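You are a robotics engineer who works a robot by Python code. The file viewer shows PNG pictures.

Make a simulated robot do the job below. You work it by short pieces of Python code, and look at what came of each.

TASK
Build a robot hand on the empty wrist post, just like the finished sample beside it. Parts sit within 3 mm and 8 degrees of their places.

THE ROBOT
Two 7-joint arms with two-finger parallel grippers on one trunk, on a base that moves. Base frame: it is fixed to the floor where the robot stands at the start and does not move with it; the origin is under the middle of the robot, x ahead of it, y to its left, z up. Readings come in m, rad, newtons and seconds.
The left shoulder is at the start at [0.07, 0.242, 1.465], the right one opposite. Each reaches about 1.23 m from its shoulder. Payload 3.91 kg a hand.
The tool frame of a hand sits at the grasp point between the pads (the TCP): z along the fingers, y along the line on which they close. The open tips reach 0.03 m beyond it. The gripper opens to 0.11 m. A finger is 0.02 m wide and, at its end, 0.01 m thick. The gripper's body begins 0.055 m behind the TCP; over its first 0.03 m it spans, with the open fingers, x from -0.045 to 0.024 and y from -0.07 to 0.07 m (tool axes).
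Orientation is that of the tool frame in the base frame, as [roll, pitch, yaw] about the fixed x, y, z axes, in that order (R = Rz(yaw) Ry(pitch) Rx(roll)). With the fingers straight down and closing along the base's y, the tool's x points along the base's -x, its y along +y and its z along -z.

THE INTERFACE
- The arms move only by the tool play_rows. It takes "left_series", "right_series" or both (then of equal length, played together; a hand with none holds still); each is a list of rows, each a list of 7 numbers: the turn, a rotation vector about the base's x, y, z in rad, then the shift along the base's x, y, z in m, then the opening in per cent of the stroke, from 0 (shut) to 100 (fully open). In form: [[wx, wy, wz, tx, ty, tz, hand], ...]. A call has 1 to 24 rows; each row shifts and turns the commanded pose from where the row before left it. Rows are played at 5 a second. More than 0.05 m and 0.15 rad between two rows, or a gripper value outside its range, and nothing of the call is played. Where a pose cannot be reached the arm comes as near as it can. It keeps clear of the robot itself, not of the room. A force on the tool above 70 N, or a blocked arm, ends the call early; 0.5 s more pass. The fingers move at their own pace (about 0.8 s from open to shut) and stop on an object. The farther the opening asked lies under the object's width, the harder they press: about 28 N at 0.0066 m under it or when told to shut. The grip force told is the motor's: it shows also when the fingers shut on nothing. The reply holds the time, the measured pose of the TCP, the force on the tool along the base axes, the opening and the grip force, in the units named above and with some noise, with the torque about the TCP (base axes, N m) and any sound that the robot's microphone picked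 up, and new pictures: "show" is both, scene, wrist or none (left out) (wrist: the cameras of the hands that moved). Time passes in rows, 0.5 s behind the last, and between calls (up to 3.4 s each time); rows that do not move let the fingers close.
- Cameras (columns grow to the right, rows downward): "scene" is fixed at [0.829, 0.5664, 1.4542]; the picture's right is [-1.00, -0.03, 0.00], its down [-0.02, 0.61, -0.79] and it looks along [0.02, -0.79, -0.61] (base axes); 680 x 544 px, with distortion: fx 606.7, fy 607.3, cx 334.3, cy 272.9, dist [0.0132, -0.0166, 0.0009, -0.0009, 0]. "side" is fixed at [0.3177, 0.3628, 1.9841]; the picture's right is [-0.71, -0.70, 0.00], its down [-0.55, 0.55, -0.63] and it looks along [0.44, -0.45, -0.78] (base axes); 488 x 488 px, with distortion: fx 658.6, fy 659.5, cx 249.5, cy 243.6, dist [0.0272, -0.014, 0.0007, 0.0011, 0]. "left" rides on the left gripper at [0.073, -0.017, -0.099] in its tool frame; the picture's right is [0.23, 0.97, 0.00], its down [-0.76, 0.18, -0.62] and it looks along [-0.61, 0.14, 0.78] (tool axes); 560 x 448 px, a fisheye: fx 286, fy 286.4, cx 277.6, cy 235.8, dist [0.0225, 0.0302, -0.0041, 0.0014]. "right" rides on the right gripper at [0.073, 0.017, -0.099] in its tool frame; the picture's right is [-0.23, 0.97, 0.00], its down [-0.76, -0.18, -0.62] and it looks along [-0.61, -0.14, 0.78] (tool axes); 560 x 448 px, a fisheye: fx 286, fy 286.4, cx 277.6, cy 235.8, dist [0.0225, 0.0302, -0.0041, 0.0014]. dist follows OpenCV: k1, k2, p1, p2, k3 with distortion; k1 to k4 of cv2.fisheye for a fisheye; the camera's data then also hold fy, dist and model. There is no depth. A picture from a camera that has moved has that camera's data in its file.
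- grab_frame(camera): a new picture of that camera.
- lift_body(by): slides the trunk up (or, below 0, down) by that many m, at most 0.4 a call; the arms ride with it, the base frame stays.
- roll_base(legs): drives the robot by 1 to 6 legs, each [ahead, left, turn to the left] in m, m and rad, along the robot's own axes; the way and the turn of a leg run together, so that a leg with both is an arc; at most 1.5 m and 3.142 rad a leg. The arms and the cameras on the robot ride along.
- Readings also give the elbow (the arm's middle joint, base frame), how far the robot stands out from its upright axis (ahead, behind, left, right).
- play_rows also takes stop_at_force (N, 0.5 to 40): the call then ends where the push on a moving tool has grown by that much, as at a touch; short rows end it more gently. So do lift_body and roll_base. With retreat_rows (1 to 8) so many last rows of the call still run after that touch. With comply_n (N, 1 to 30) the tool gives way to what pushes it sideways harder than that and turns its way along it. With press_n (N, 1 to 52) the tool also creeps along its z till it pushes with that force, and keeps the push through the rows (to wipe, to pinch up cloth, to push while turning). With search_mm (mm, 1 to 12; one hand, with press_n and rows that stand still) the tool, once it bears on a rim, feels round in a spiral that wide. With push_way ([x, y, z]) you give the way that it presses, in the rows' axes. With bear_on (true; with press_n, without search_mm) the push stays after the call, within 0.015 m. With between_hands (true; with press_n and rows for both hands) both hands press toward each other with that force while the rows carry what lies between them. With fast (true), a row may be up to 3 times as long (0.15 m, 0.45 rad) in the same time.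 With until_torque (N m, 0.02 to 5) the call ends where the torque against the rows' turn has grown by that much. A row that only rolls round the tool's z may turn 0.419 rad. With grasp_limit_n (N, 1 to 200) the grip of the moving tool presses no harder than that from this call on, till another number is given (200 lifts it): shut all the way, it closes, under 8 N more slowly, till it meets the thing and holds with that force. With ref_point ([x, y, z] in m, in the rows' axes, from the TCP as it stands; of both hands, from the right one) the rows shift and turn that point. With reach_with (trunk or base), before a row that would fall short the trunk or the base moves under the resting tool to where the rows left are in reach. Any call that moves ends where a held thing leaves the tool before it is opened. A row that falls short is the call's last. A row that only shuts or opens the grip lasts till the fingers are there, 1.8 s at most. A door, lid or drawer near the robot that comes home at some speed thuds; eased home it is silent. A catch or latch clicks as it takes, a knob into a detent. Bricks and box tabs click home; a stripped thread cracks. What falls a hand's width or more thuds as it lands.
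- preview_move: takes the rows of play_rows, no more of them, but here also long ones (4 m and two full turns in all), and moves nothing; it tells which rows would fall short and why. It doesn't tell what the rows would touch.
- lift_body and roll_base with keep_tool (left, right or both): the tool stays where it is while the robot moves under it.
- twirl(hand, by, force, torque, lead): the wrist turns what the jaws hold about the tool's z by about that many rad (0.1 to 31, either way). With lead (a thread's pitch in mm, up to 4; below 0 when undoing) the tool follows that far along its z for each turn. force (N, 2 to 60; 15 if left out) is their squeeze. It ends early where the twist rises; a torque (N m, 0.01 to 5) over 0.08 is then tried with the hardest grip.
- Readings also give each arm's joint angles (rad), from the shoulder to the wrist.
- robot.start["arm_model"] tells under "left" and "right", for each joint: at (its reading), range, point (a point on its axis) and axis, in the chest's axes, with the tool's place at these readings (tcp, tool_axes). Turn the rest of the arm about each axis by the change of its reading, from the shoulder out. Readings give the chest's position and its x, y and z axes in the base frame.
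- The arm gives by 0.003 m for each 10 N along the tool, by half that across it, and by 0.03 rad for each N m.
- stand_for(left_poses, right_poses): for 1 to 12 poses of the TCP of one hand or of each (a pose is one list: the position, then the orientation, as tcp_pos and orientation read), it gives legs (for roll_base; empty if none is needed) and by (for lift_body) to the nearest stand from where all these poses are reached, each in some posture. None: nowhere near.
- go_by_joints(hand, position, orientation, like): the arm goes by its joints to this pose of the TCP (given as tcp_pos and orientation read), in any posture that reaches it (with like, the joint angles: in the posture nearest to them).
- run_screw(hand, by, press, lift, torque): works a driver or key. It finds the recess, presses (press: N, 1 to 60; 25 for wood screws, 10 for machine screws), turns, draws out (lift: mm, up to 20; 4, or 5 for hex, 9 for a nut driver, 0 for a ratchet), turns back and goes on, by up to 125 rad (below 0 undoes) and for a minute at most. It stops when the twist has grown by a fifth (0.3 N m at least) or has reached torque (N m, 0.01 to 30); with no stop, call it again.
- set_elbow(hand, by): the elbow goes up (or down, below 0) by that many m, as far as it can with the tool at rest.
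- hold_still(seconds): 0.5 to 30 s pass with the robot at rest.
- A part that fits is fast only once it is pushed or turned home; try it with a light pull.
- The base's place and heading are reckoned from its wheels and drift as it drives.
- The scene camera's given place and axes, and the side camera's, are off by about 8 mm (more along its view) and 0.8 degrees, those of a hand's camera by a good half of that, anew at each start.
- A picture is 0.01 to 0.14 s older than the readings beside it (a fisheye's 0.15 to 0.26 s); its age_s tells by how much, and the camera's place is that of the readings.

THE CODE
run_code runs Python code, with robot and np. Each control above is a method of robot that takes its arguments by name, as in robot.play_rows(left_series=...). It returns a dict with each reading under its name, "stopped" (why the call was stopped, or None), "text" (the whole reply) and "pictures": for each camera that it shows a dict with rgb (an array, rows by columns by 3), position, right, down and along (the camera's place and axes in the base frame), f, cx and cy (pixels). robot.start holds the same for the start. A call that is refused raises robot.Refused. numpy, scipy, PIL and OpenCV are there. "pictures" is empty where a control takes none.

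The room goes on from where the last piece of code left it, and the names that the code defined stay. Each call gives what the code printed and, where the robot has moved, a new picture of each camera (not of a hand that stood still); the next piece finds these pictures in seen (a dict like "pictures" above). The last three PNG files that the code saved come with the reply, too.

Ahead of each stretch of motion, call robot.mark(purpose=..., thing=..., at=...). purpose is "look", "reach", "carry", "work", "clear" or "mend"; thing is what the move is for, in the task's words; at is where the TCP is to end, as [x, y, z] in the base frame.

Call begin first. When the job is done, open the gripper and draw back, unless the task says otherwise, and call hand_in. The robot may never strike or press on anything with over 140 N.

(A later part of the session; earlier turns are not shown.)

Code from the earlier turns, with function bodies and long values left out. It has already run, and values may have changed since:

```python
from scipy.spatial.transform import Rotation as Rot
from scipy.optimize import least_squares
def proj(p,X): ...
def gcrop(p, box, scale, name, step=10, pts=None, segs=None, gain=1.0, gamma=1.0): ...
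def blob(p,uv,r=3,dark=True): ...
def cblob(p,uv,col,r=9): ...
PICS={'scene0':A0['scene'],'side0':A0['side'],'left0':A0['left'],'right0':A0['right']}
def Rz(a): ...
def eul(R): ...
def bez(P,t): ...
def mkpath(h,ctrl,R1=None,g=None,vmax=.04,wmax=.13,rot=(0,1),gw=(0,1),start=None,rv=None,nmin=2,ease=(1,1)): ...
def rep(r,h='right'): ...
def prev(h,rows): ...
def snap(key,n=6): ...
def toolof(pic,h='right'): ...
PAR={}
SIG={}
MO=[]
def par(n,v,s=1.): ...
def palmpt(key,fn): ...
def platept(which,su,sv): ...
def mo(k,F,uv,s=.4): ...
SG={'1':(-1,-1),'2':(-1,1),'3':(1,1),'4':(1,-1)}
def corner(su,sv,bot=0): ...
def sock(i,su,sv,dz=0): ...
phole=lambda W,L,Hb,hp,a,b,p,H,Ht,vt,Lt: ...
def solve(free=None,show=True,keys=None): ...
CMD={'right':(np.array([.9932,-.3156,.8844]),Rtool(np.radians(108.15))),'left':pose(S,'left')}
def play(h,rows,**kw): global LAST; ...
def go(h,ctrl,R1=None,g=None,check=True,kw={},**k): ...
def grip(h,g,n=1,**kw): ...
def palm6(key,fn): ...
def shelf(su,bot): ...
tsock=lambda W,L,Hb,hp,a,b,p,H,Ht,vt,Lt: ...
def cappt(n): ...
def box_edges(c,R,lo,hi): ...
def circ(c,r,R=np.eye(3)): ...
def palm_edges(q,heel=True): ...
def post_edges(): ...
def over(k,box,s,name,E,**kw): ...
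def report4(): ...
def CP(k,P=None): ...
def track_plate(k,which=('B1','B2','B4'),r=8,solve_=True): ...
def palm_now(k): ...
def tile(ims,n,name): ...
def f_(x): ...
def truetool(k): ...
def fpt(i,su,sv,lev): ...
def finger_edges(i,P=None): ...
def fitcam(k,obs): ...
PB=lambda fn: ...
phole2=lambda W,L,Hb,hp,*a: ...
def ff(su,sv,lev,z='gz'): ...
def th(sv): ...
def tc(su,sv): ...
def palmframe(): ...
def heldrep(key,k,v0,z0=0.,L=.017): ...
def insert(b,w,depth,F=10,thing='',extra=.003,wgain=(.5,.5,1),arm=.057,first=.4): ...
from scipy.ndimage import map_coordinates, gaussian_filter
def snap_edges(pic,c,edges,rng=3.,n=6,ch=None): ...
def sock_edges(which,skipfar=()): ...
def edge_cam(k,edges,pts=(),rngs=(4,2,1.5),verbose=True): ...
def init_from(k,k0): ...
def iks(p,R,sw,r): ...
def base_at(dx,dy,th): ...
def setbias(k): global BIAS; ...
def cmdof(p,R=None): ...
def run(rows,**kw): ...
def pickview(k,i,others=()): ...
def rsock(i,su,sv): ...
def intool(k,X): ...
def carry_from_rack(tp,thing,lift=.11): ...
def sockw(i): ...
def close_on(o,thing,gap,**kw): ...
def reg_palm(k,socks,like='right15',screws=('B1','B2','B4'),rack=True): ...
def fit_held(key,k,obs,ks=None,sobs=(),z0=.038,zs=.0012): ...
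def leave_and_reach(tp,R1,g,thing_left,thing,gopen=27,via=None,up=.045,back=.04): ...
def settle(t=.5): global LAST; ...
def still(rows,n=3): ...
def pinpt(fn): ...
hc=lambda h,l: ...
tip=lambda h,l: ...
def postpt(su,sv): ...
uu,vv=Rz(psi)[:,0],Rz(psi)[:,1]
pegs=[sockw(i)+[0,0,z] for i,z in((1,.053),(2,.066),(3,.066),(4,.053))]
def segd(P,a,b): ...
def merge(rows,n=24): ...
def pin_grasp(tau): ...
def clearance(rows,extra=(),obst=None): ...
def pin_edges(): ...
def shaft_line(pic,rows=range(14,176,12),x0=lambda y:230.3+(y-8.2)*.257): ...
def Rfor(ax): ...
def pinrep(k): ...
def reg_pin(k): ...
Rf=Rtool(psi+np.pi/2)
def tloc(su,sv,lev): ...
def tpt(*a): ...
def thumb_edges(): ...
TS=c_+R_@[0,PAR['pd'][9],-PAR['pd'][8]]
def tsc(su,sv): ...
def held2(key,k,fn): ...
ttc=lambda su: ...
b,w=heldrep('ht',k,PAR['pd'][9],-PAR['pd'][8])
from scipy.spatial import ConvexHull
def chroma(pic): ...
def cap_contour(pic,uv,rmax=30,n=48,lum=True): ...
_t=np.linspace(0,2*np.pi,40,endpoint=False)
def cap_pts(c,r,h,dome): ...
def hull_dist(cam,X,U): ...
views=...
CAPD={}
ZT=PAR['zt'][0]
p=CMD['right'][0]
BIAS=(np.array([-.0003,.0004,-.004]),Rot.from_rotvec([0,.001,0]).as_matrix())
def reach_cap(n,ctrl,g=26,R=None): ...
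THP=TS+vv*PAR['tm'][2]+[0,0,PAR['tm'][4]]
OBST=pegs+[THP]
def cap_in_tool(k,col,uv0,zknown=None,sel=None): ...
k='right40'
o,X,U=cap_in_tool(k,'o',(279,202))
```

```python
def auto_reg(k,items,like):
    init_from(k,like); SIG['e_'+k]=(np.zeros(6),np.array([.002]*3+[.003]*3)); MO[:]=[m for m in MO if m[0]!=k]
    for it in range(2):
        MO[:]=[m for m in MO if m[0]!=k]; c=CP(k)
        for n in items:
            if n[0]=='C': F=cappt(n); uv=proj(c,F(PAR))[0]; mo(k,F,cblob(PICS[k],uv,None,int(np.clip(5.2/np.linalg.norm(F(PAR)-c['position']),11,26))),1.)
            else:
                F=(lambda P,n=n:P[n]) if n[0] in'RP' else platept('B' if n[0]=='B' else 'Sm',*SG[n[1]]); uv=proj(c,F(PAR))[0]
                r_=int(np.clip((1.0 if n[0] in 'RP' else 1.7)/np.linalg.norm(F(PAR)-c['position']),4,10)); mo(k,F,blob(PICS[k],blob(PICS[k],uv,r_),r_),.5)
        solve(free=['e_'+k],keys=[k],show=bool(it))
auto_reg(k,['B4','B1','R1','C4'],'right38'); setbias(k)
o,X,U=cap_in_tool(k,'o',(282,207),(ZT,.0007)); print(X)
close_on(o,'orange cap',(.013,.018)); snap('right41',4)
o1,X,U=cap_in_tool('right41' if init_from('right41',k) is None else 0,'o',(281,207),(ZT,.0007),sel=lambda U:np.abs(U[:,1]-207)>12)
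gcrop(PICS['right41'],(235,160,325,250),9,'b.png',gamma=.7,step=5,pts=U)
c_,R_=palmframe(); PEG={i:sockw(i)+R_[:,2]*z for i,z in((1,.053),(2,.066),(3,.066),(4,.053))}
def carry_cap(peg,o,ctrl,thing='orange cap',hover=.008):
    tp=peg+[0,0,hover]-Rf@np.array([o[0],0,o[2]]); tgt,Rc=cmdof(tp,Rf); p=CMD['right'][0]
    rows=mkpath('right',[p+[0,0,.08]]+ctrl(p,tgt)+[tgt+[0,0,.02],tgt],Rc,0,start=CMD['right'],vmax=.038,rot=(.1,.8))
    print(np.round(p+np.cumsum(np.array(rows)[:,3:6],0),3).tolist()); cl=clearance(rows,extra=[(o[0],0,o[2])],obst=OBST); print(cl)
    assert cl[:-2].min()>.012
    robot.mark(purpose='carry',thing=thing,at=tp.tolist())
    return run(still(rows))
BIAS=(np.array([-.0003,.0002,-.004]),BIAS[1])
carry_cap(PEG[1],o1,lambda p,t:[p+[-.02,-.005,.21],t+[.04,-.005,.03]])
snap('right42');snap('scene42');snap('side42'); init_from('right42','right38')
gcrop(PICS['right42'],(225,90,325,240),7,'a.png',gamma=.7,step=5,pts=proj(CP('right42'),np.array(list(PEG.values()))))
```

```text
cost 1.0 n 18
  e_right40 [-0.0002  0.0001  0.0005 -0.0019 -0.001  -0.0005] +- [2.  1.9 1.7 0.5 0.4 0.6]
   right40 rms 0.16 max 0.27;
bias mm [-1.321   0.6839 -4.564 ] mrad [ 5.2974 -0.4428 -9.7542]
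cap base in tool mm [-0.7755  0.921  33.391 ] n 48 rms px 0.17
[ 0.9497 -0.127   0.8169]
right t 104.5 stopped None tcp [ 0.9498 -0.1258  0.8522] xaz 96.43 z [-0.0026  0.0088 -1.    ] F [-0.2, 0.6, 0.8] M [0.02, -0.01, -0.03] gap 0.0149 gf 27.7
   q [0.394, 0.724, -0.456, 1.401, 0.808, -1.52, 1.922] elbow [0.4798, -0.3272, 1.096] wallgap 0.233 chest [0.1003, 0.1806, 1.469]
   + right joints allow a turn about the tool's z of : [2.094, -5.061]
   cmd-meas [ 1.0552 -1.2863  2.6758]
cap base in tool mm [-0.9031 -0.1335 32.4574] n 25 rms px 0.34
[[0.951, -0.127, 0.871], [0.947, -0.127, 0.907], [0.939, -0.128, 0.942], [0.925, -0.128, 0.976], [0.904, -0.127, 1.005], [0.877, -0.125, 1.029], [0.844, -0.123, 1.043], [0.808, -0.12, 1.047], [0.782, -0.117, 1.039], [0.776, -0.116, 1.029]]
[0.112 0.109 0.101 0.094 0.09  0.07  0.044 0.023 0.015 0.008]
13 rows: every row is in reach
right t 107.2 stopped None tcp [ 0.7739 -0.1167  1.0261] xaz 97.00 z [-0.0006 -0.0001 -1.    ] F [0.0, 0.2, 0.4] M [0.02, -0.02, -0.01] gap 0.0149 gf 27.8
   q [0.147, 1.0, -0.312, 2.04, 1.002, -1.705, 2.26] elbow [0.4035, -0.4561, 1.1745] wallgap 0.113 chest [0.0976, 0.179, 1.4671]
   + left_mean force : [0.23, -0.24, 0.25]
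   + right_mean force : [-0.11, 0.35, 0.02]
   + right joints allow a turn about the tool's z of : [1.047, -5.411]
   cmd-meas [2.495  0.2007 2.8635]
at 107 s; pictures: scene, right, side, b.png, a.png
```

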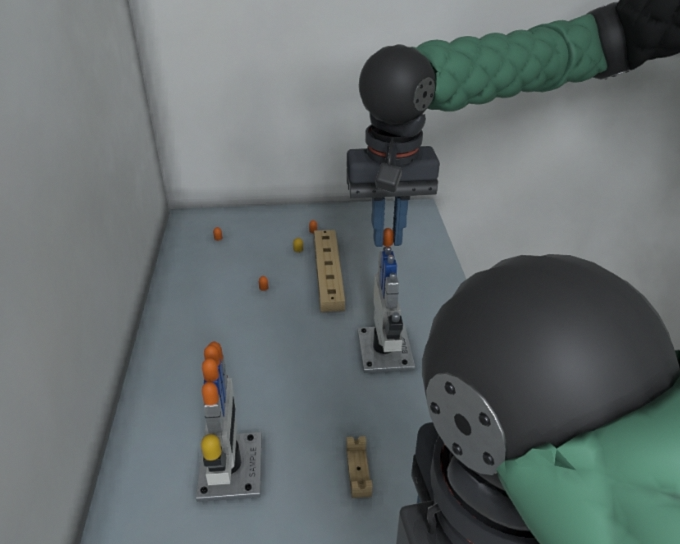

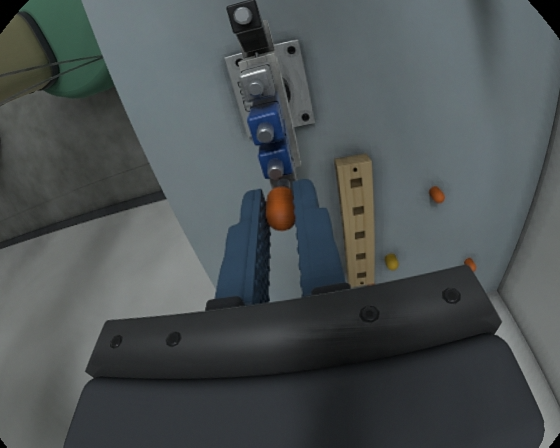

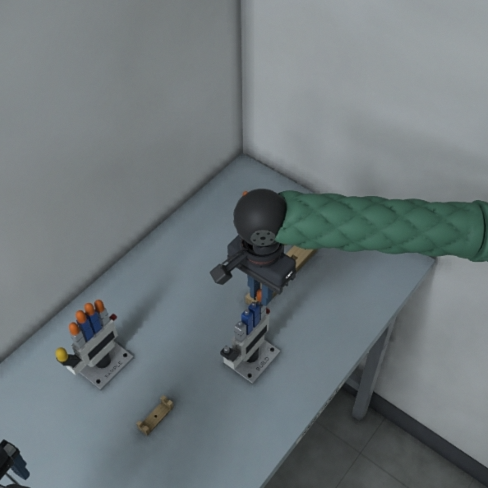

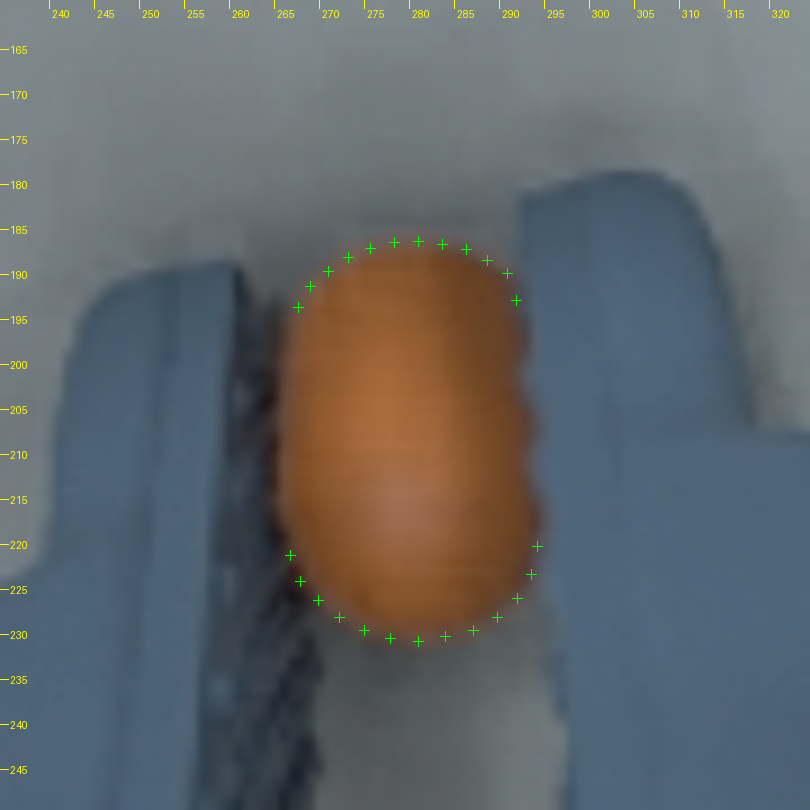

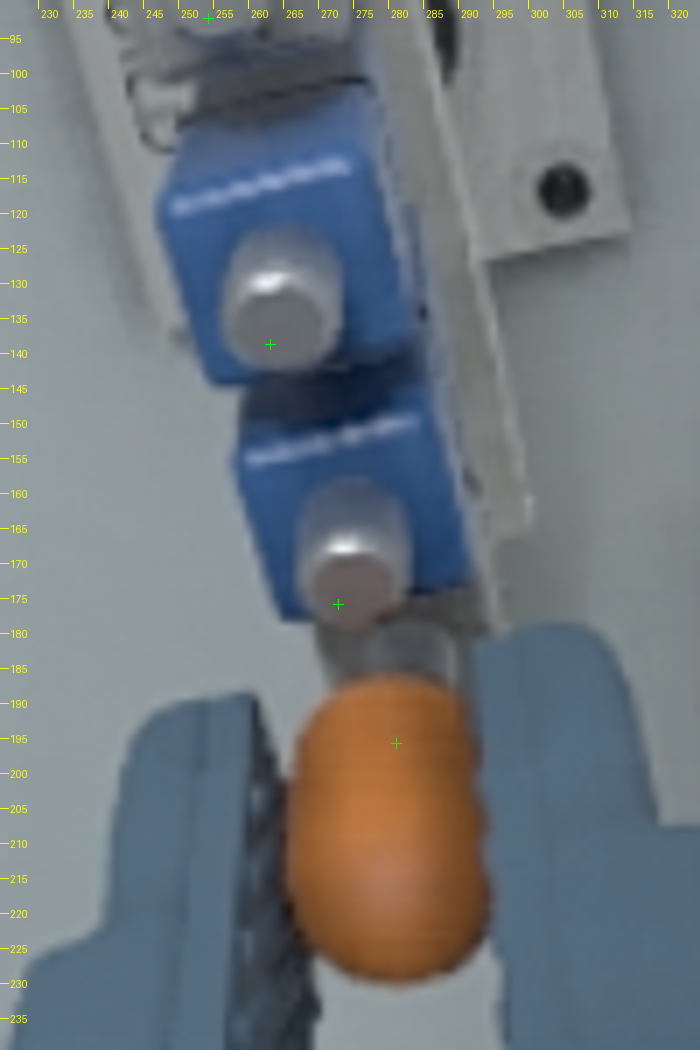

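```python
k='right42'; auto_reg(k,['B3','B4','R1','C2'],'right38')
for i in range(1,5): par('pg%d'%i,[0,0],.0005)
par('pr',.0037,.0004)
def pegpt(i,dv=0,dz=0,du=0):
    def F(P):
        q=P['palmB']; R=Rz(q[5])@Rot.from_rotvec([q[3],q[4],0]).as_matrix()
        top=(P['gz'] if i in(1,4) else P['bz'])[2]
        return q[:3]+R@np.array([P['pg%d'%i][0]+du*P['pr'][0],(i-2.5)*P['pd'][6]+P['pg%d'%i][1]+dv*P['pr'][0],top+dz])
    return F
gcrop(PICS[k],(225,0,295,110),8,'a.png',gamma=.7,step=5); gcrop(PICS[k],(260,150,305,200),18,'b.png',gamma=.55,step=5)
gcrop(PICS['scene42'],(372,220,405,290),14,'c.png',gamma=.7,step=5)
```

```text
cost 0.7 n 18
  e_right42 [-0.0001 -0.0004  0.0001 -0.0023  0.0006  0.0003] +- [2.  1.9 1.9 0.7 0.9 1.2]
   right42 rms 0.08 max 0.15;
at 107 s; pictures: a.png, b.png, c.png
```

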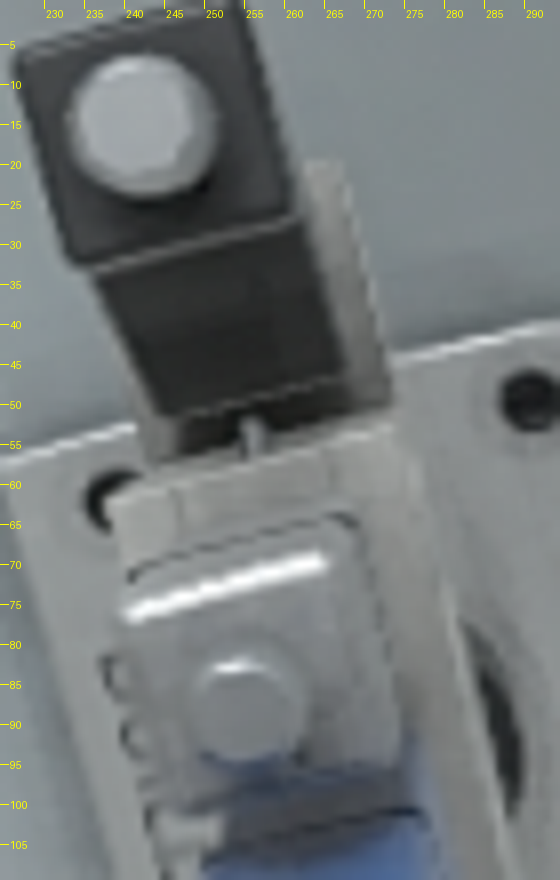

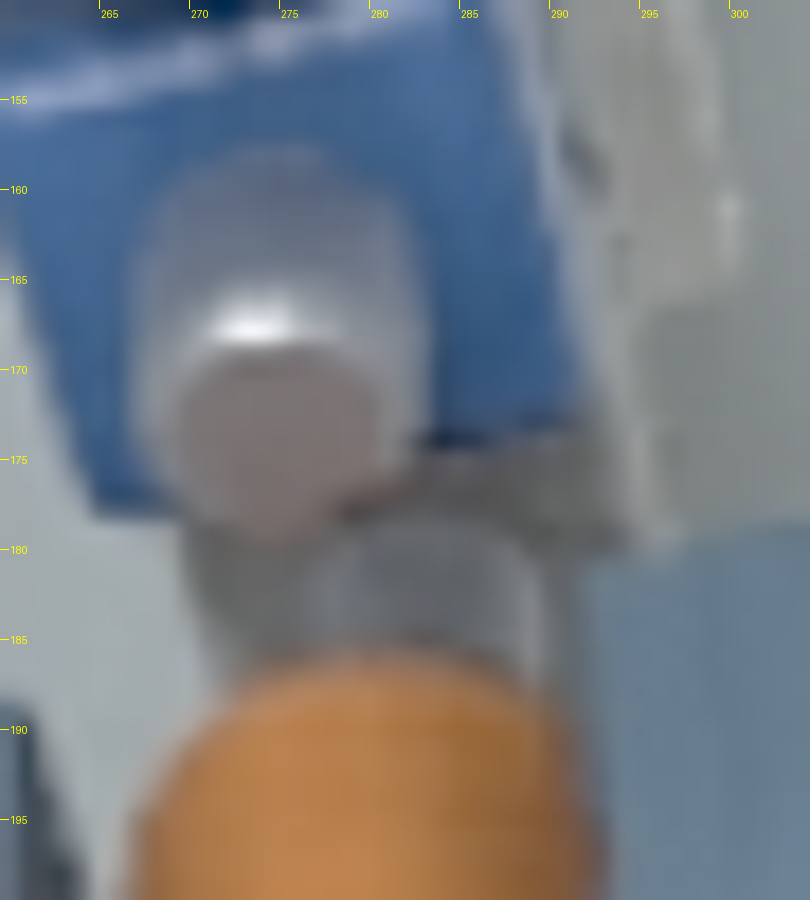

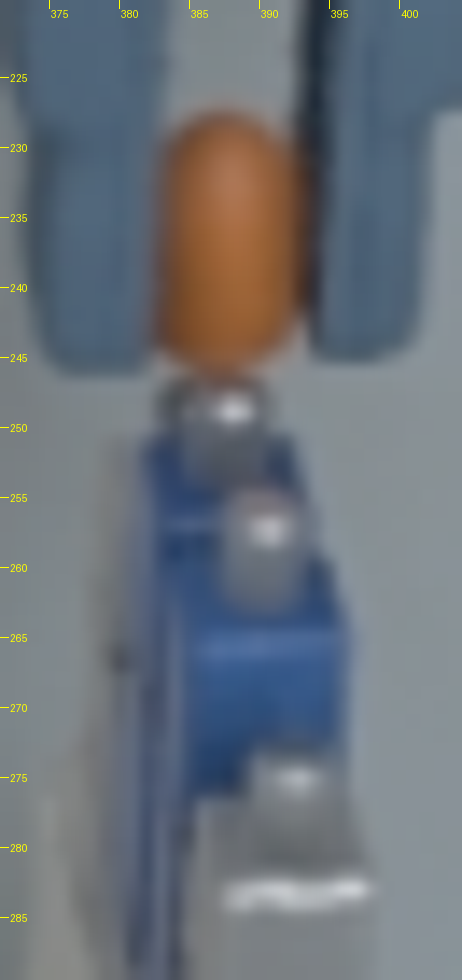

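```python
k='right42'; par('pr',.004,.0001); par('pgt',[0,0],.0005)
def tpeg(dv=0,dz=0):
    def F(P):
        q=P['palmB']; R=Rz(q[5])@Rot.from_rotvec([q[3],q[4],0]).as_matrix()
        return q[:3]+R@np.array([P['pgt'][0],P['pd'][9]+P['tm'][2]+P['pgt'][1]+dv,-P['pd'][8]+P['tm'][4]+dz])
    return F
for F,uv,s_ in[(pegpt(2),(274.8,173.9),.4),(pegpt(2,1,-.01),(274.8,157.5),.8),(pegpt(3),(263.7,136.3),.4),(pegpt(4),(255,89.3),.5),(pegpt(1,1,-.01),(282.3,178.3),.5),(pegpt(1,0,-.01),(283.1,184),.7),(tpeg(),(241.7,15),.5),(PB(corner(1,1)),(273.7,52.4),.6),(PB(corner(-1,1)),(237.6,62),.6)]: mo(k,F,uv,s_)
SIG['palmB']=(PAR['palmB'].copy(),np.array([.0003,.0003,.0001,.005,.005,.006]))
solve(free=['e_'+k,'palmB','pg1','pg2','pg3','pg4','pgt'],keys=[k])
def caprep(k,peg,col,zin,uv0=(281,208)):
    pt,Rt=truetool(k); zk=(pt+Rt@[0,0,zin])[2]
    o,X,U=cap_in_tool(k,col,uv0,(zk,.0004),sel=lambda U:np.abs(U[:,1]-uv0[1])>12)
    X=pt+Rt@np.array([o[0],o[1]*.5,o[2]]); c_,R_=palmframe(); b=R_.T@(X-peg); w=np.cross(R_[:,2],-Rt[:,2]); w=R_.T@w
    print('cap base from peg top mm',b*1000,'tilt deg',np.degrees(w)); return b,w
b,w=caprep(k,pegpt(1)(PAR),'o',o1[2]); setbias(k)
```

```text
cost 7.3 n 52
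  e_right42 [-0.0008 -0.0008  0.0008 -0.0022  0.0002  0.0004] +- [1.7 1.7 1.8 0.5 0.6 0.7]
  palmB [ 0.7732 -0.0872  0.9316  0.0057 -0.0016  0.1134] +- [0.3 0.3 0.1 4.5 4.2 5.4]
  pg1 [0.0006 0.0001] +- [0.4 0.3]
  pg2 [ 0.0003 -0.0003] +- [0.3 0.3]
  pg3 [-0.0002 -0.0001] +- [0.3 0.3]
  pg4 [ 0. -0.] +- [0.3 0.3]
  pgt [-0.0001 -0.0005] +- [0.3 0.3]
   right42 rms 0.39 max 1.53;
cap base in tool mm [-1.1753 -0.1757 33.3939] n 25 rms px 0.46
cap base from peg top mm [-1.6808  0.7465  6.9929] tilt deg [-0.561   0.1456  0.    ]
bias mm [-1.1128  1.1018 -4.08  ] mrad [ 1.1469  0.0912 -0.5534]
at 107 s; pictures: none, as the robot has not moved
```

```python
b[1]=.0009
r=insert(b*[.95,1,1],w,.010,F=18,thing='orange cap',extra=.007,arm=.033,first=.3)
snap('right43');snap('scene43');snap('side43')
gcrop(PICS['right43'],(245,150,315,240),9,'a.png',gamma=.6,step=5)
gcrop(PICS['side43'],(225,275,290,345),11,'b.png',gamma=.7,step=5)
```

```text
right t 108.7 stopped None tcp [ 0.7772 -0.1164  1.0103] xaz 96.89 z [ 0.0008 -0.0019 -1.    ] F [-1.0, -1.7, 16.9] M [-0.03, 0.05, 0.03] gap 0.0149 gf 28.0
   q [0.138, 0.988, -0.325, 2.014, 0.977, -1.681, 2.244] elbow [0.3978, -0.4525, 1.1705] wallgap 0.117 chest [0.0962, 0.1798, 1.4677]
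   + right joints allow a turn about the tool's z of : [1.047, -5.411]
   + heard : snap
   cmd-meas [ 0.8599 -0.9782 -5.3294]
went down mm 15.8 of 17.0
at 109 s; pictures: scene, right, side, a.png, b.png
```

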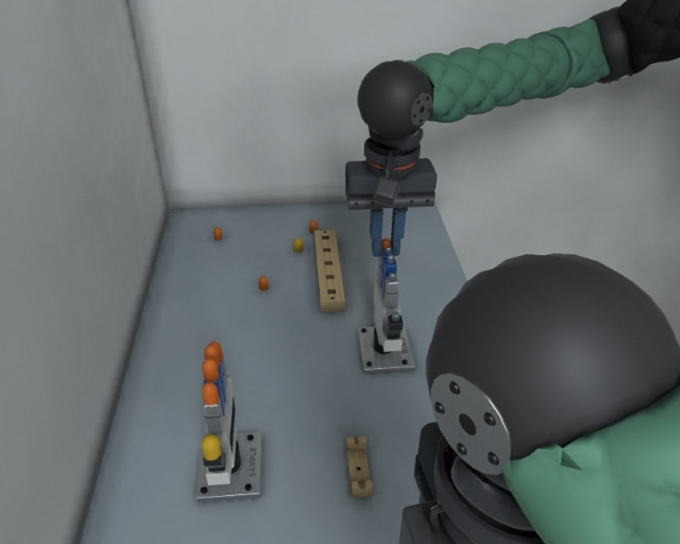

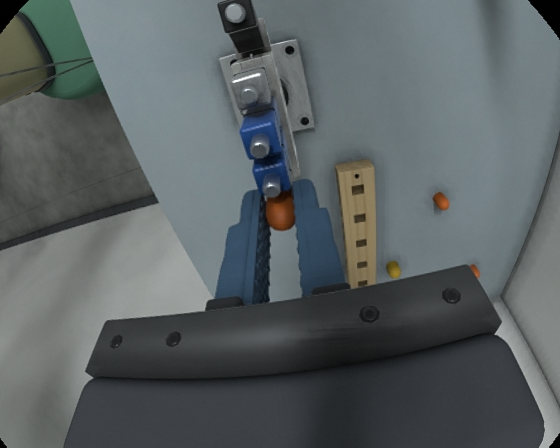

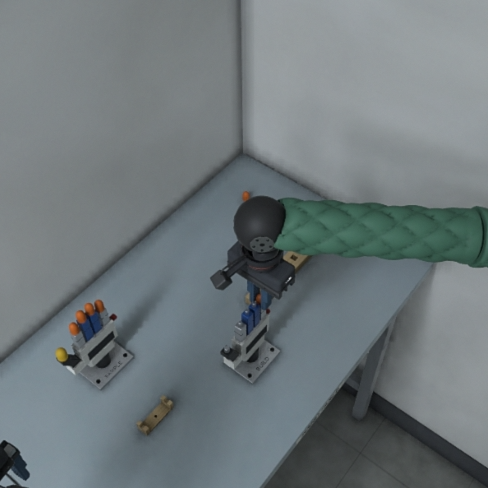

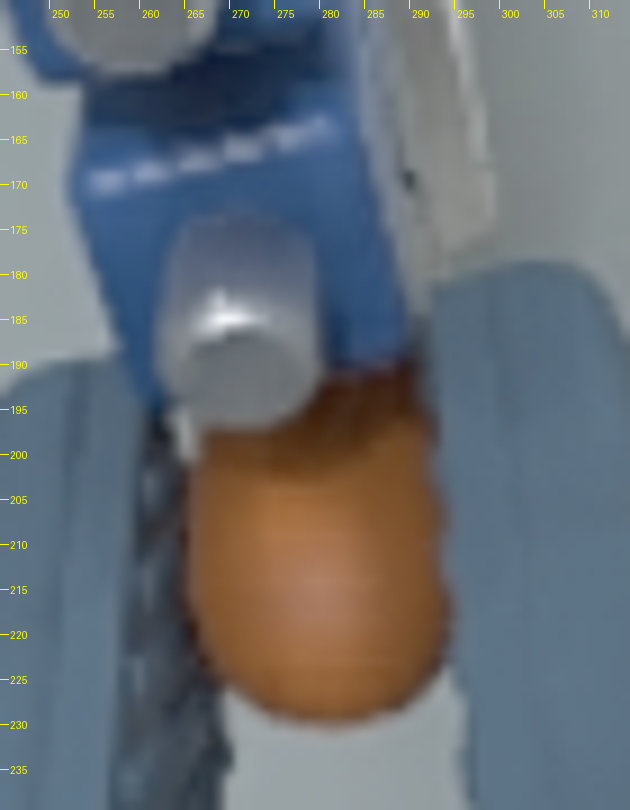

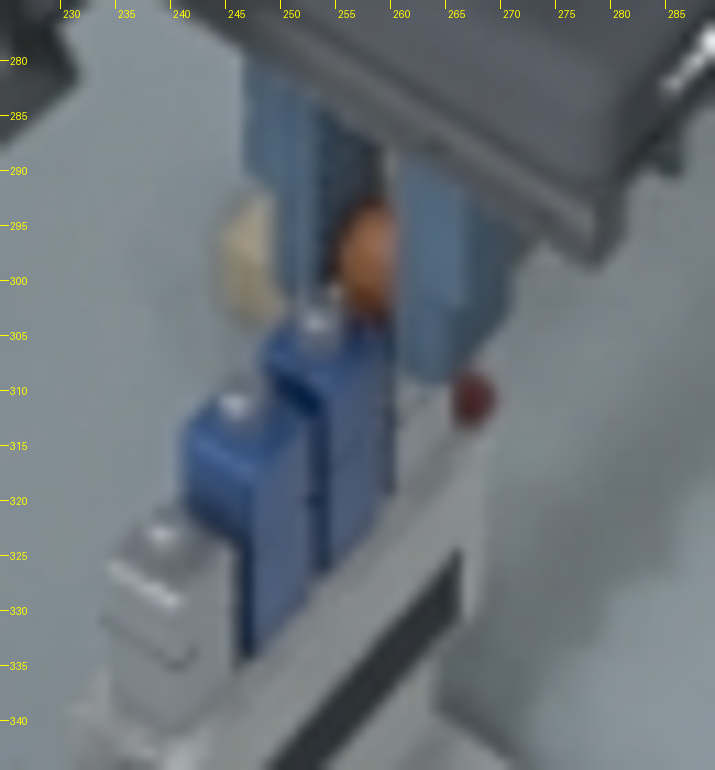

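```python
OBST[0]=OBST[0]+[0,0,.014]
p=CMD['right'][0]
rows=[[0,0,0,0,0,.003,27],[0,0,0,0,0,.004,27],[0,0,0,0,0,.012,27],[0,0,0,0.001,-.001,.025,27]]
robot.mark(purpose='clear',thing='orange cap',at=(p+[0.001,-.001,.044]).tolist())
r=play('right',rows)
r=reach_cap('C2',lambda p,t:[p+[.01,0,.03],p+[.08,-.04,.03],t+[-.03,.02,.16]])
snap('right44'); auto_reg('right44',['B1','B3','B4','R1','R2'],'right42')
```

```text
right t 110.7 stopped None tcp [ 0.7787 -0.1163  1.0485] xaz 97.00 z [-0.0018  0.0099 -0.9999] F [1.1, -1.0, -0.5] M [-0.03, 0.01, -0.01] gap 0.0296 gf 0.1
   q [0.164, 1.016, -0.3, 2.054, 1.035, -1.721, 2.267] elbow [0.4044, -0.4602, 1.1852] wallgap 0.109 chest [0.0984, 0.1784, 1.4663]
   + right joints allow a turn about the tool's z of : [0.873, -5.411]
   cmd-meas [ 0.3599 -2.0782  0.4706]
[[0.805, -0.13, 1.065], [0.835, -0.147, 1.061], [0.863, -0.163, 1.049], [0.889, -0.179, 1.031], [0.912, -0.193, 1.01], [0.933, -0.205, 0.985], [0.95, -0.216, 0.957], [0.963, -0.225, 0.926], [0.972, -0.23, 0.893], [0.975, -0.232, 0.867], [0.975, -0.233, 0.859], [0.976, -0.233, 0.855]]
[0.033 0.045 0.069 0.097 0.112 0.123 0.138 0.153 0.163 0.167 0.167 0.167]
14 rows: every row is in reach
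right t 113.8 stopped None tcp [ 0.974  -0.2315  0.8524] xaz 96.43 z [-0.0044  0.0066 -1.    ] F [-0.2, -0.5, -0.4] M [-0.01, -0.01, 0.01] gap 0.029 gf 0.1
   q [0.417, 0.808, -0.445, 1.272, 0.894, -1.459, 1.778] elbow [0.4864, -0.3626, 1.1315] wallgap 0.197 chest [0.0985, 0.1784, 1.466]
   + left_mean force : [-0.22, 0.16, 0.07]
   + right_mean force : [-0.26, 0.1, 0.36]
   + right joints allow a turn about the tool's z of : [2.269, -4.887]
   cmd-meas [ 1.5747 -1.155   2.5557]
cost 133.9 n 20
  e_right44 [ 0.0051 -0.0042 -0.0036 -0.0033 -0.0006  0.0024] +- [3.6 3.  2.2 0.6 0.6 0.8]
   right44 rms 6.43 max 16.61;
at 114 s; pictures: scene, right, side
```

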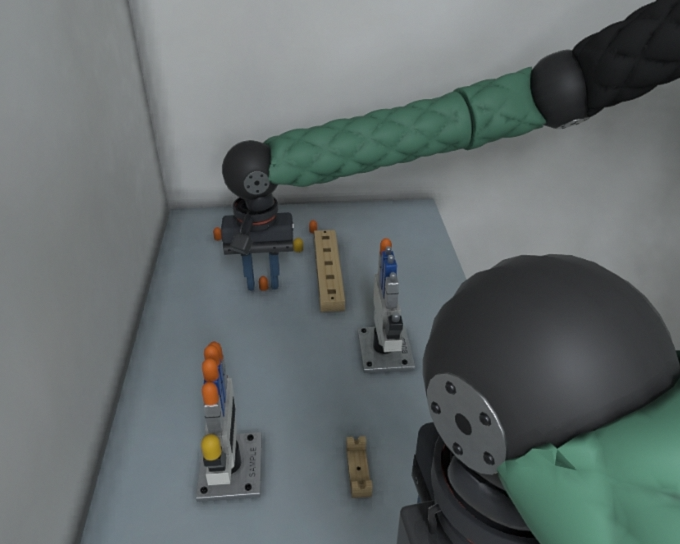

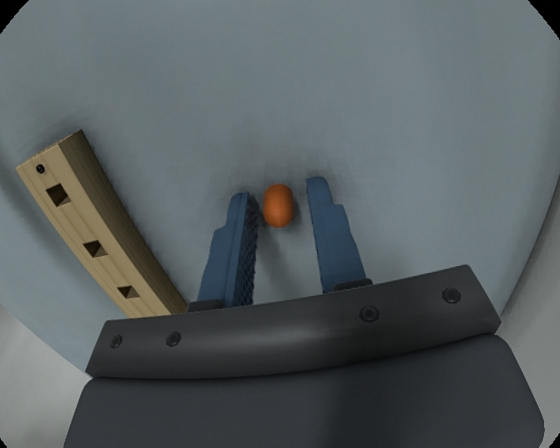

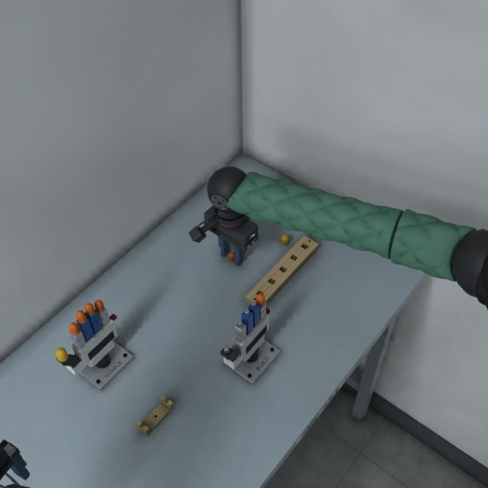

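```python
init_from('right44','right42'); MO[:]=[m for m in MO if m[0]!='right44']
c=CP('right44'); print(proj(c,PAR['R1']),proj(c,PAR['R2']),PAR['R1'],PAR['R2'], PAR['e_right44'])
print({k:PAR[k] for k in PAR if k.startswith('e_right') and int(k[7:9])>=36})
```

```text
[[ 41.6757 167.2075]] [[192.1253 359.6214]] [ 0.854  -0.1808  0.8395] [ 0.8759 -0.3756  0.839 ] [-0.0008 -0.0008  0.0008 -0.0022  0.0002  0.0004]
{'e_right36': array([-0.0002,  0.0008, -0.001 , -0.0034, -0.0002, -0.0005]), 'e_right38': array([-0.0006,  0.0008,  0.0008, -0.0019, -0.0014, -0.0003]), 'e_right40': array([-0.0002,  0.0001,  0.0005, -0.0019, -0.001 , -0.0005]), 'e_right41': array([-0.0002,  0.0001,  0.0005, -0.0019, -0.001 , -0.0005]), 'e_right42': array([-0.0008, -0.0008,  0.0008, -0.0022,  0.0002,  0.0004]), 'e_right44': array([-0.0008, -0.0008,  0.0008, -0.0022,  0.0002,  0.0004])}
at 114 s; pictures: none, as the robot has not moved
```

```python
k='right44'
SIG['e_'+k]=(PAR['e_right42'].copy(),np.array([.001]*3+[.001]*3))
mo(k,lambda P:P['R1'],blob(PICS[k],blob(PICS[k],(40.5,168.5),5),5),.5); solve(free=['e_'+k],keys=[k])
setbias(k)
o,X,U=cap_in_tool(k,'o',(279,205),(ZT,.0007)); print(X)
gcrop(PICS[k],(220,160,350,260),6,'a.png',pts=U)
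```

```text
cost 0.8 n 12
  e_right44 [-0.0007 -0.0007  0.0009 -0.0016 -0.0004  0.0008] +- [1.  1.  1.  0.8 0.4 0.7]
   right44 rms 0.09 max 0.10;
bias mm [-1.0497  0.4919 -4.4657] mrad [ 4.0219  6.6463 -1.4788]
cap base in tool mm [ 0.3194 -1.2565 34.0084] n 48 rms px 0.19
[ 0.973  -0.2319  0.8165]
at 114 s; pictures: a.png
```

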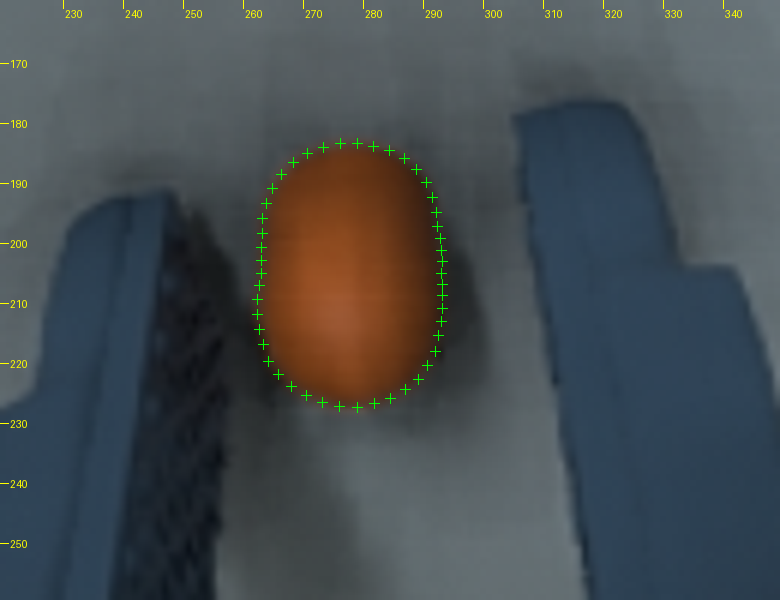

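```python
r=close_on(o,'orange cap',(.013,.018))
snap('right45'); init_from('right45','right44')
o1=cap_in_tool('right45','o',(281,207),(ZT,.0007),sel=lambda U:np.abs(U[:,1]-207)>12)[0]; print(BIAS)
```

```text
right t 115.3 stopped None tcp [ 0.9732 -0.2322  0.8531] xaz 96.54 z [ 0.0017  0.0082 -1.    ] F [0.1, -0.1, 0.2] M [0.04, 0.0, 0.01] gap 0.0152 gf 28.3
   q [0.41, 0.812, -0.442, 1.281, 0.894, -1.452, 1.78] elbow [0.4865, -0.3619, 1.1266] wallgap 0.197 chest [0.0984, 0.1784, 1.466]
   + right joints allow a turn about the tool's z of : [2.269, -4.887]
   cmd-meas [ 1.126  -0.5936  1.8557]
cap base in tool mm [ 0.6481 -0.0884 33.1506] n 26 rms px 0.47
(array([-0.001 ,  0.0005, -0.0045]), array([[ 1.    ,  0.0015,  0.0066],
       [-0.0015,  1.    , -0.004 ],
       [-0.0066,  0.004 ,  1.    ]]))
at 115 s; pictures: scene, right, side
```

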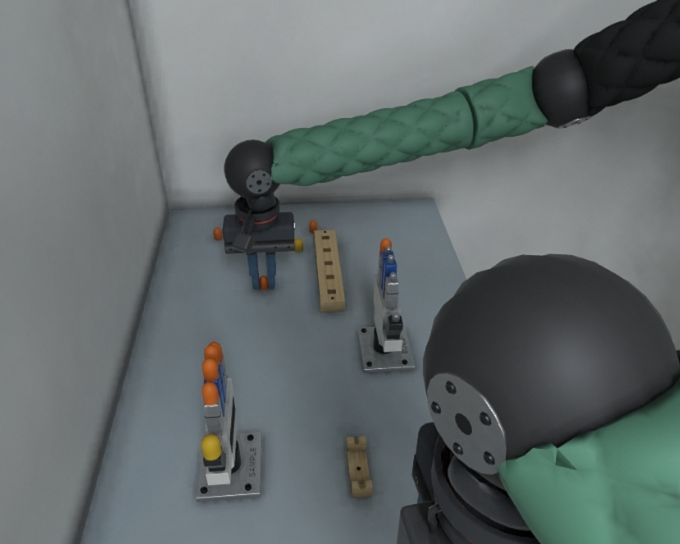

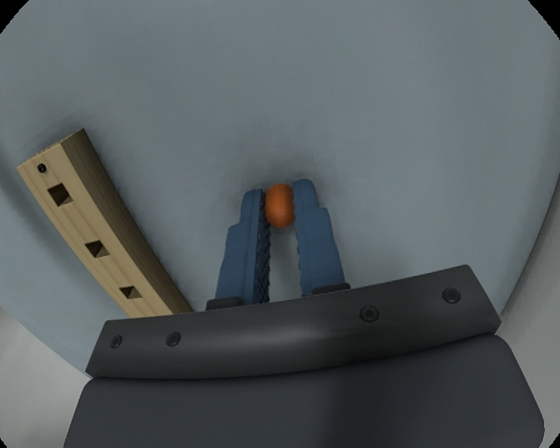

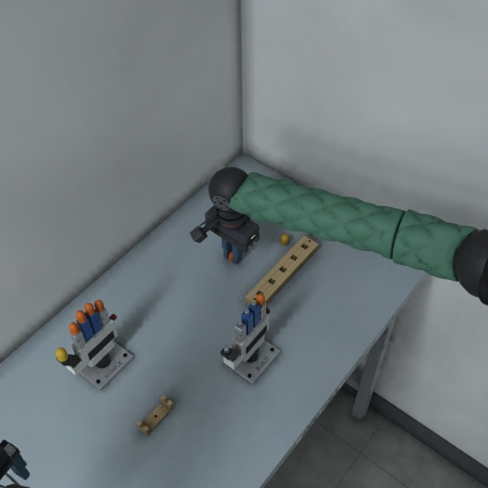

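```python
BIAS=(np.array([-.0010,.0008,-.0041]),np.eye(3))
r=carry_cap(PEG[2],o1,lambda p,t:[p+[-.02,.005,.22],t+[.05,-.005,.035]],thing='orange cap',hover=.008)
snap('right46'); auto_reg('right46',['B3','B4','R1'],'right42')
k='right46'; c=CP(k)
pts=np.vstack([proj(c,pegpt(j)(PAR)) for j in (2,3,4)]+[proj(c,tpeg()(PAR))]+[proj(c,pegpt(2,1,-.01)(PAR))]); print(pts)
gcrop(PICS[k],(220,100,350,250),6,'a.png',pts=pts)
```

```text
[[0.974, -0.233, 0.871], [0.971, -0.231, 0.906], [0.963, -0.226, 0.94], [0.951, -0.216, 0.972], [0.934, -0.204, 1.0], [0.913, -0.188, 1.023], [0.889, -0.169, 1.041], [0.862, -0.15, 1.054], [0.834, -0.13, 1.061], [0.804, -0.112, 1.061], [0.781, -0.101, 1.053], [0.775, -0.099, 1.043]]
[0.166 0.163 0.153 0.14  0.128 0.118 0.093 0.064 0.039 0.029 0.019 0.008]
15 rows: every row is in reach
right t 118.4 stopped None tcp [ 0.7749 -0.0975  1.0423] xaz 96.49 z [-0.0051  0.0044 -1.    ] F [0.3, 0.1, 0.2] M [-0.02, 0.01, -0.01] gap 0.0152 gf 28.2
   q [0.183, 0.983, -0.328, 2.058, 1.011, -1.74, 2.297] elbow [0.4083, -0.4443, 1.1703] wallgap 0.124 chest [0.0995, 0.1786, 1.4661]
   + left_mean force : [0.04, -0.25, 0.0]
   + right_mean force : [-0.1, 0.05, -0.1]
   + right joints allow a turn about the tool's z of : [0.873, -5.411]
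   cmd-meas [ 0.2383 -1.2157  0.5092]
cost 0.7 n 16
  e_right46 [-0.0001 -0.0003 -0.0001 -0.0022  0.0005  0.0006] +- [2.  1.9 1.9 0.7 0.9 1.5]
   right46 rms 0.05 max 0.07;
[[279.661  189.2648]
 [269.9103 157.5326]
 [261.8207 115.3538]
 [248.6018  43.9726]
 [278.0149 175.1346]]
at 118 s; pictures: scene, right, side, a.png
```

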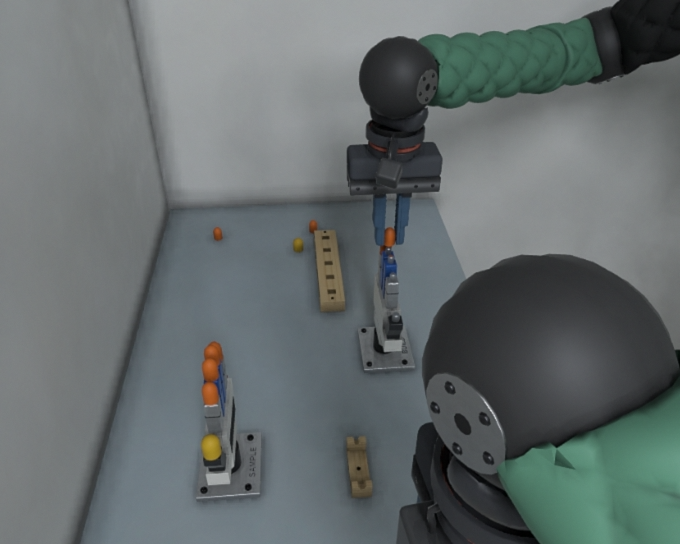

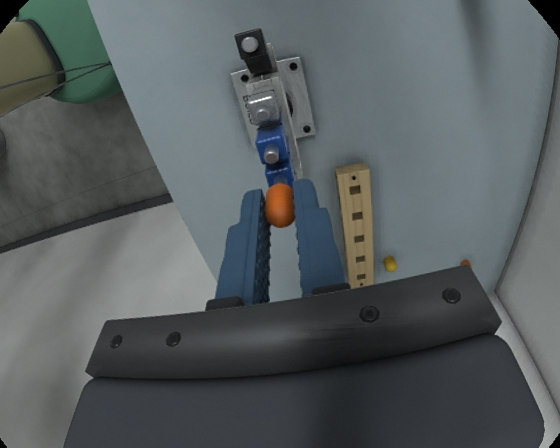

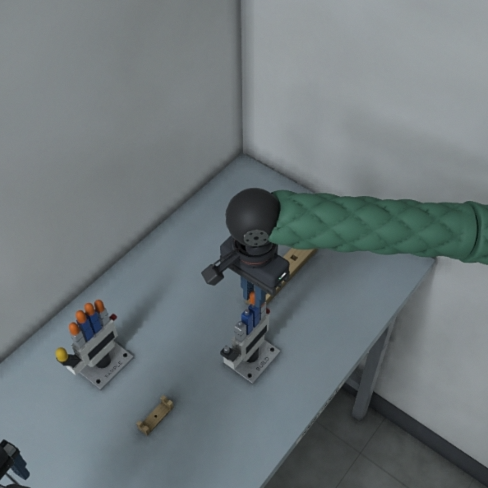

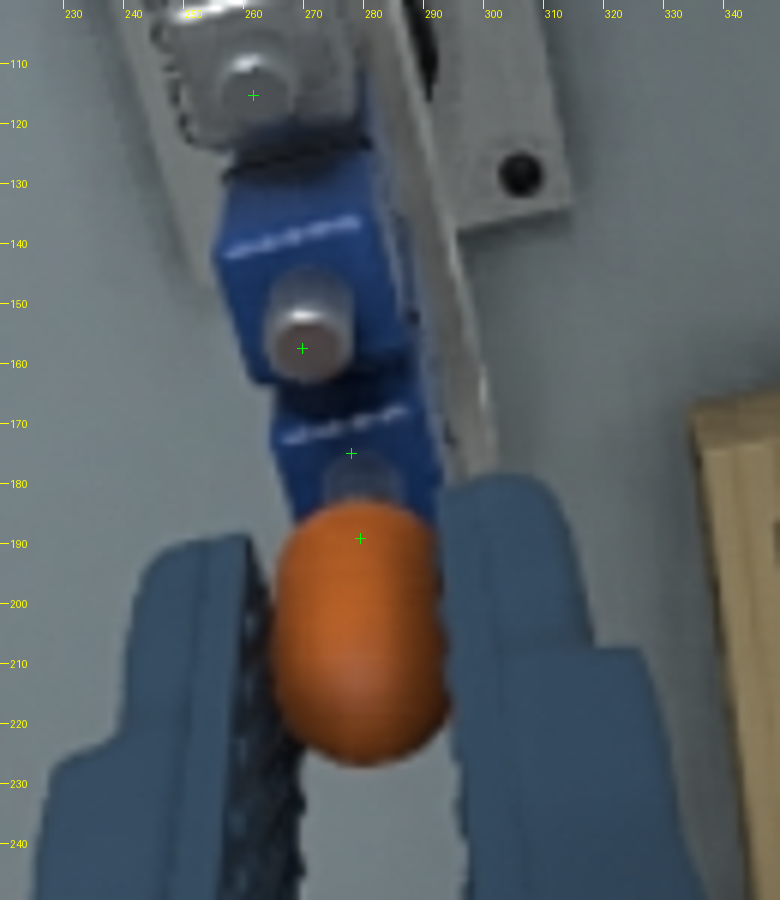

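```python
gcrop(PICS[k],(255,135,305,195),14,'a.png',gamma=.7,step=5,pts=pts)
gcrop(PICS[k],(235,25,285,130),9,'b.png',gamma=.8,step=5,pts=pts)
print({n:(PAR[n],SIG[n]) for n in ['pg1','pg2','pg3','pg4','pgt','palmB']})
```

```text
{'pg1': (array([0.0006, 0.0001]), (array([0., 0.]), array([0.0005, 0.0005]))), 'pg2': (array([ 0.0003, -0.0003]), (array([0., 0.]), array([0.0005, 0.0005]))), 'pg3': (array([-0.0002, -0.0001]), (array([0., 0.]), array([0.0005, 0.0005]))), 'pg4': (array([ 0., -0.]), (array([0., 0.]), array([0.0005, 0.0005]))), 'pgt': (array([-0.0001, -0.0005]), (array([0., 0.]), array([0.0005, 0.0005]))), 'palmB': (array([ 0.7732, -0.0872,  0.9316,  0.0057, -0.0016,  0.1134]), (array([ 0.7732, -0.0871,  0.9316,  0.0026, -0.0032,  0.1043]), array([0.0003, 0.0003, 0.0001, 0.005 , 0.005 , 0.006 ])))}
at 118 s; pictures: a.png, b.png
```

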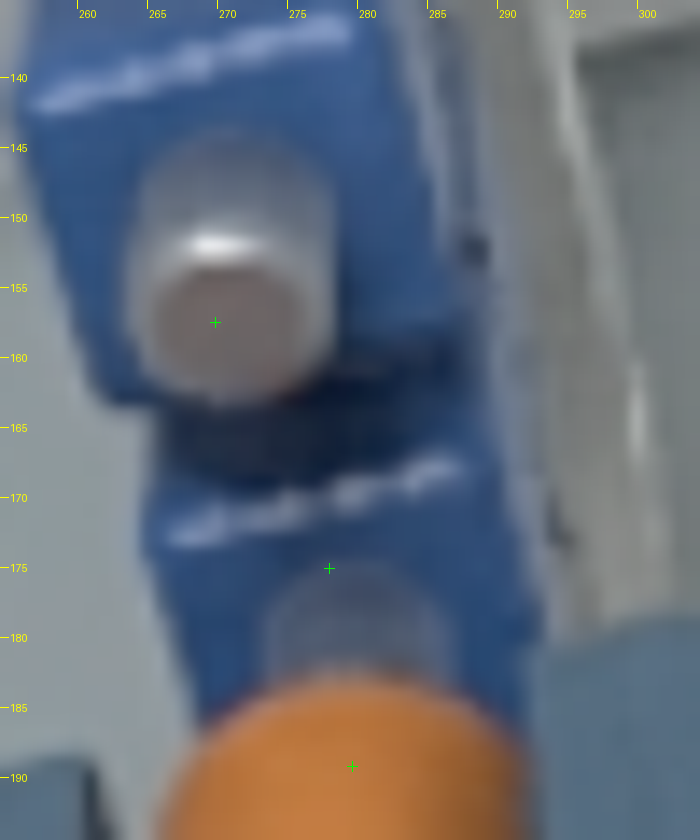

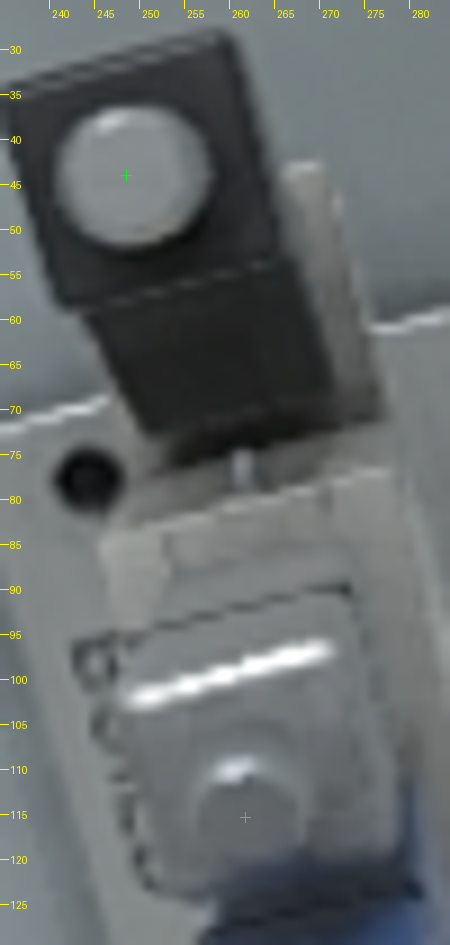

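```python
mo(k,pegpt(3),(270.8,158.0),.4); mo(k,pegpt(4),(262.2,115.7),.5); mo(k,tpeg(),(249.2,44.2),.5)
mo(k,pegpt(2,0,-.01),(280.0,181.0),.5); mo(k,pegpt(2,1,-.01),(279.0,174.5),.6)
solve(free=['e_'+k,'palmB','pg2','pg3','pg4','pgt'],keys=[k])
b,w=caprep(k,pegpt(2)(PAR),'o',o1[2]); setbias(k)
```

```text
cost 2.6 n 40
  e_right46 [-0.0008 -0.0002  0.0005 -0.0024  0.0003  0.0001] +- [1.8 1.8 1.8 0.6 0.7 1. ]
  palmB [ 0.7732 -0.0872  0.9316  0.0041 -0.002   0.1073] +- [0.3 0.3 0.1 4.6 4.5 5.3]
  pg2 [0.0004 0.    ] +- [0.3 0.4]
  pg3 [-0.     -0.0002] +- [0.3 0.3]
  pg4 [-0.0001  0.    ] +- [0.3 0.3]
  pgt [-0.0002 -0.0002] +- [0.4 0.4]
   right46 rms 0.20 max 0.47;
cap base in tool mm [ 0.532  -0.0387 33.6383] n 25 rms px 0.53
cap base from peg top mm [-0.1028 -0.1026  7.2291] tilt deg [-0.0929  0.3699 -0.    ]
bias mm [-0.3488  0.548  -3.8348] mrad [2.0095 4.6485 0.0169]
at 118 s; pictures: none, as the robot has not moved
```

```python
r=insert(b*[.95,1,1],w,.010,F=18,thing='orange cap',extra=.007,arm=.033,first=.3); print(r['text'][:600])
```

```text
right t 120.1 stopped None tcp [ 0.7751 -0.0983  1.026 ] xaz 96.09 z [ 0.0031  0.0044 -1.    ] F [-1.5, -0.2, 16.1] M [0.06, 0.09, 0.01] gap 0.0152 gf 28.3
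   q [0.169, 0.972, -0.337, 2.037, 0.984, -1.712, 2.29] elbow [0.4087, -0.4436, 1.1654] wallgap 0.125 chest [0.0951, 0.1798, 1.4671]
   + right joints allow a turn about the tool's z of : [0.873, -5.411]
   + heard : snap
   cmd-meas [ 0.0214 -0.3413 -7.42  ]
went down mm 16.3 of 17.2
time_s: 120.1
left_tcp_pos: [0.75, 0.4191, 1.1129]
left_orientation: [-3.14, -0.002, -2.891]
left_wrist_force: [-0.2, 0.3, -0.4]
left_moment: [-0.01, 0.02, -0.03]
left_finger_gap: 0.1101
left_grip_force: 0.0
left_joint angles: [0.995, 0.583, -1.166, 1.895, 1.131, -1.766, 1.171]
left_elbow: [0.4199, 0.792, 1.2248]
right_tcp_pos: [0.7751, -0.0983, 1.026]
right_orientation: [3.138, -0.004, 1.677]
right_wrist_force: [-1.5, -0.2, 16.1]
right_moment: [0.06, 0.09, 0.01]
right_finger_gap: 0.0152
right_grip_force: 28.3
right_joint angles: [0.169, 0.972, -0.337, 2.037, 0.984, -1.712, 2.29]
right_elbow:
at 120 s; pictures: scene, right, side
```

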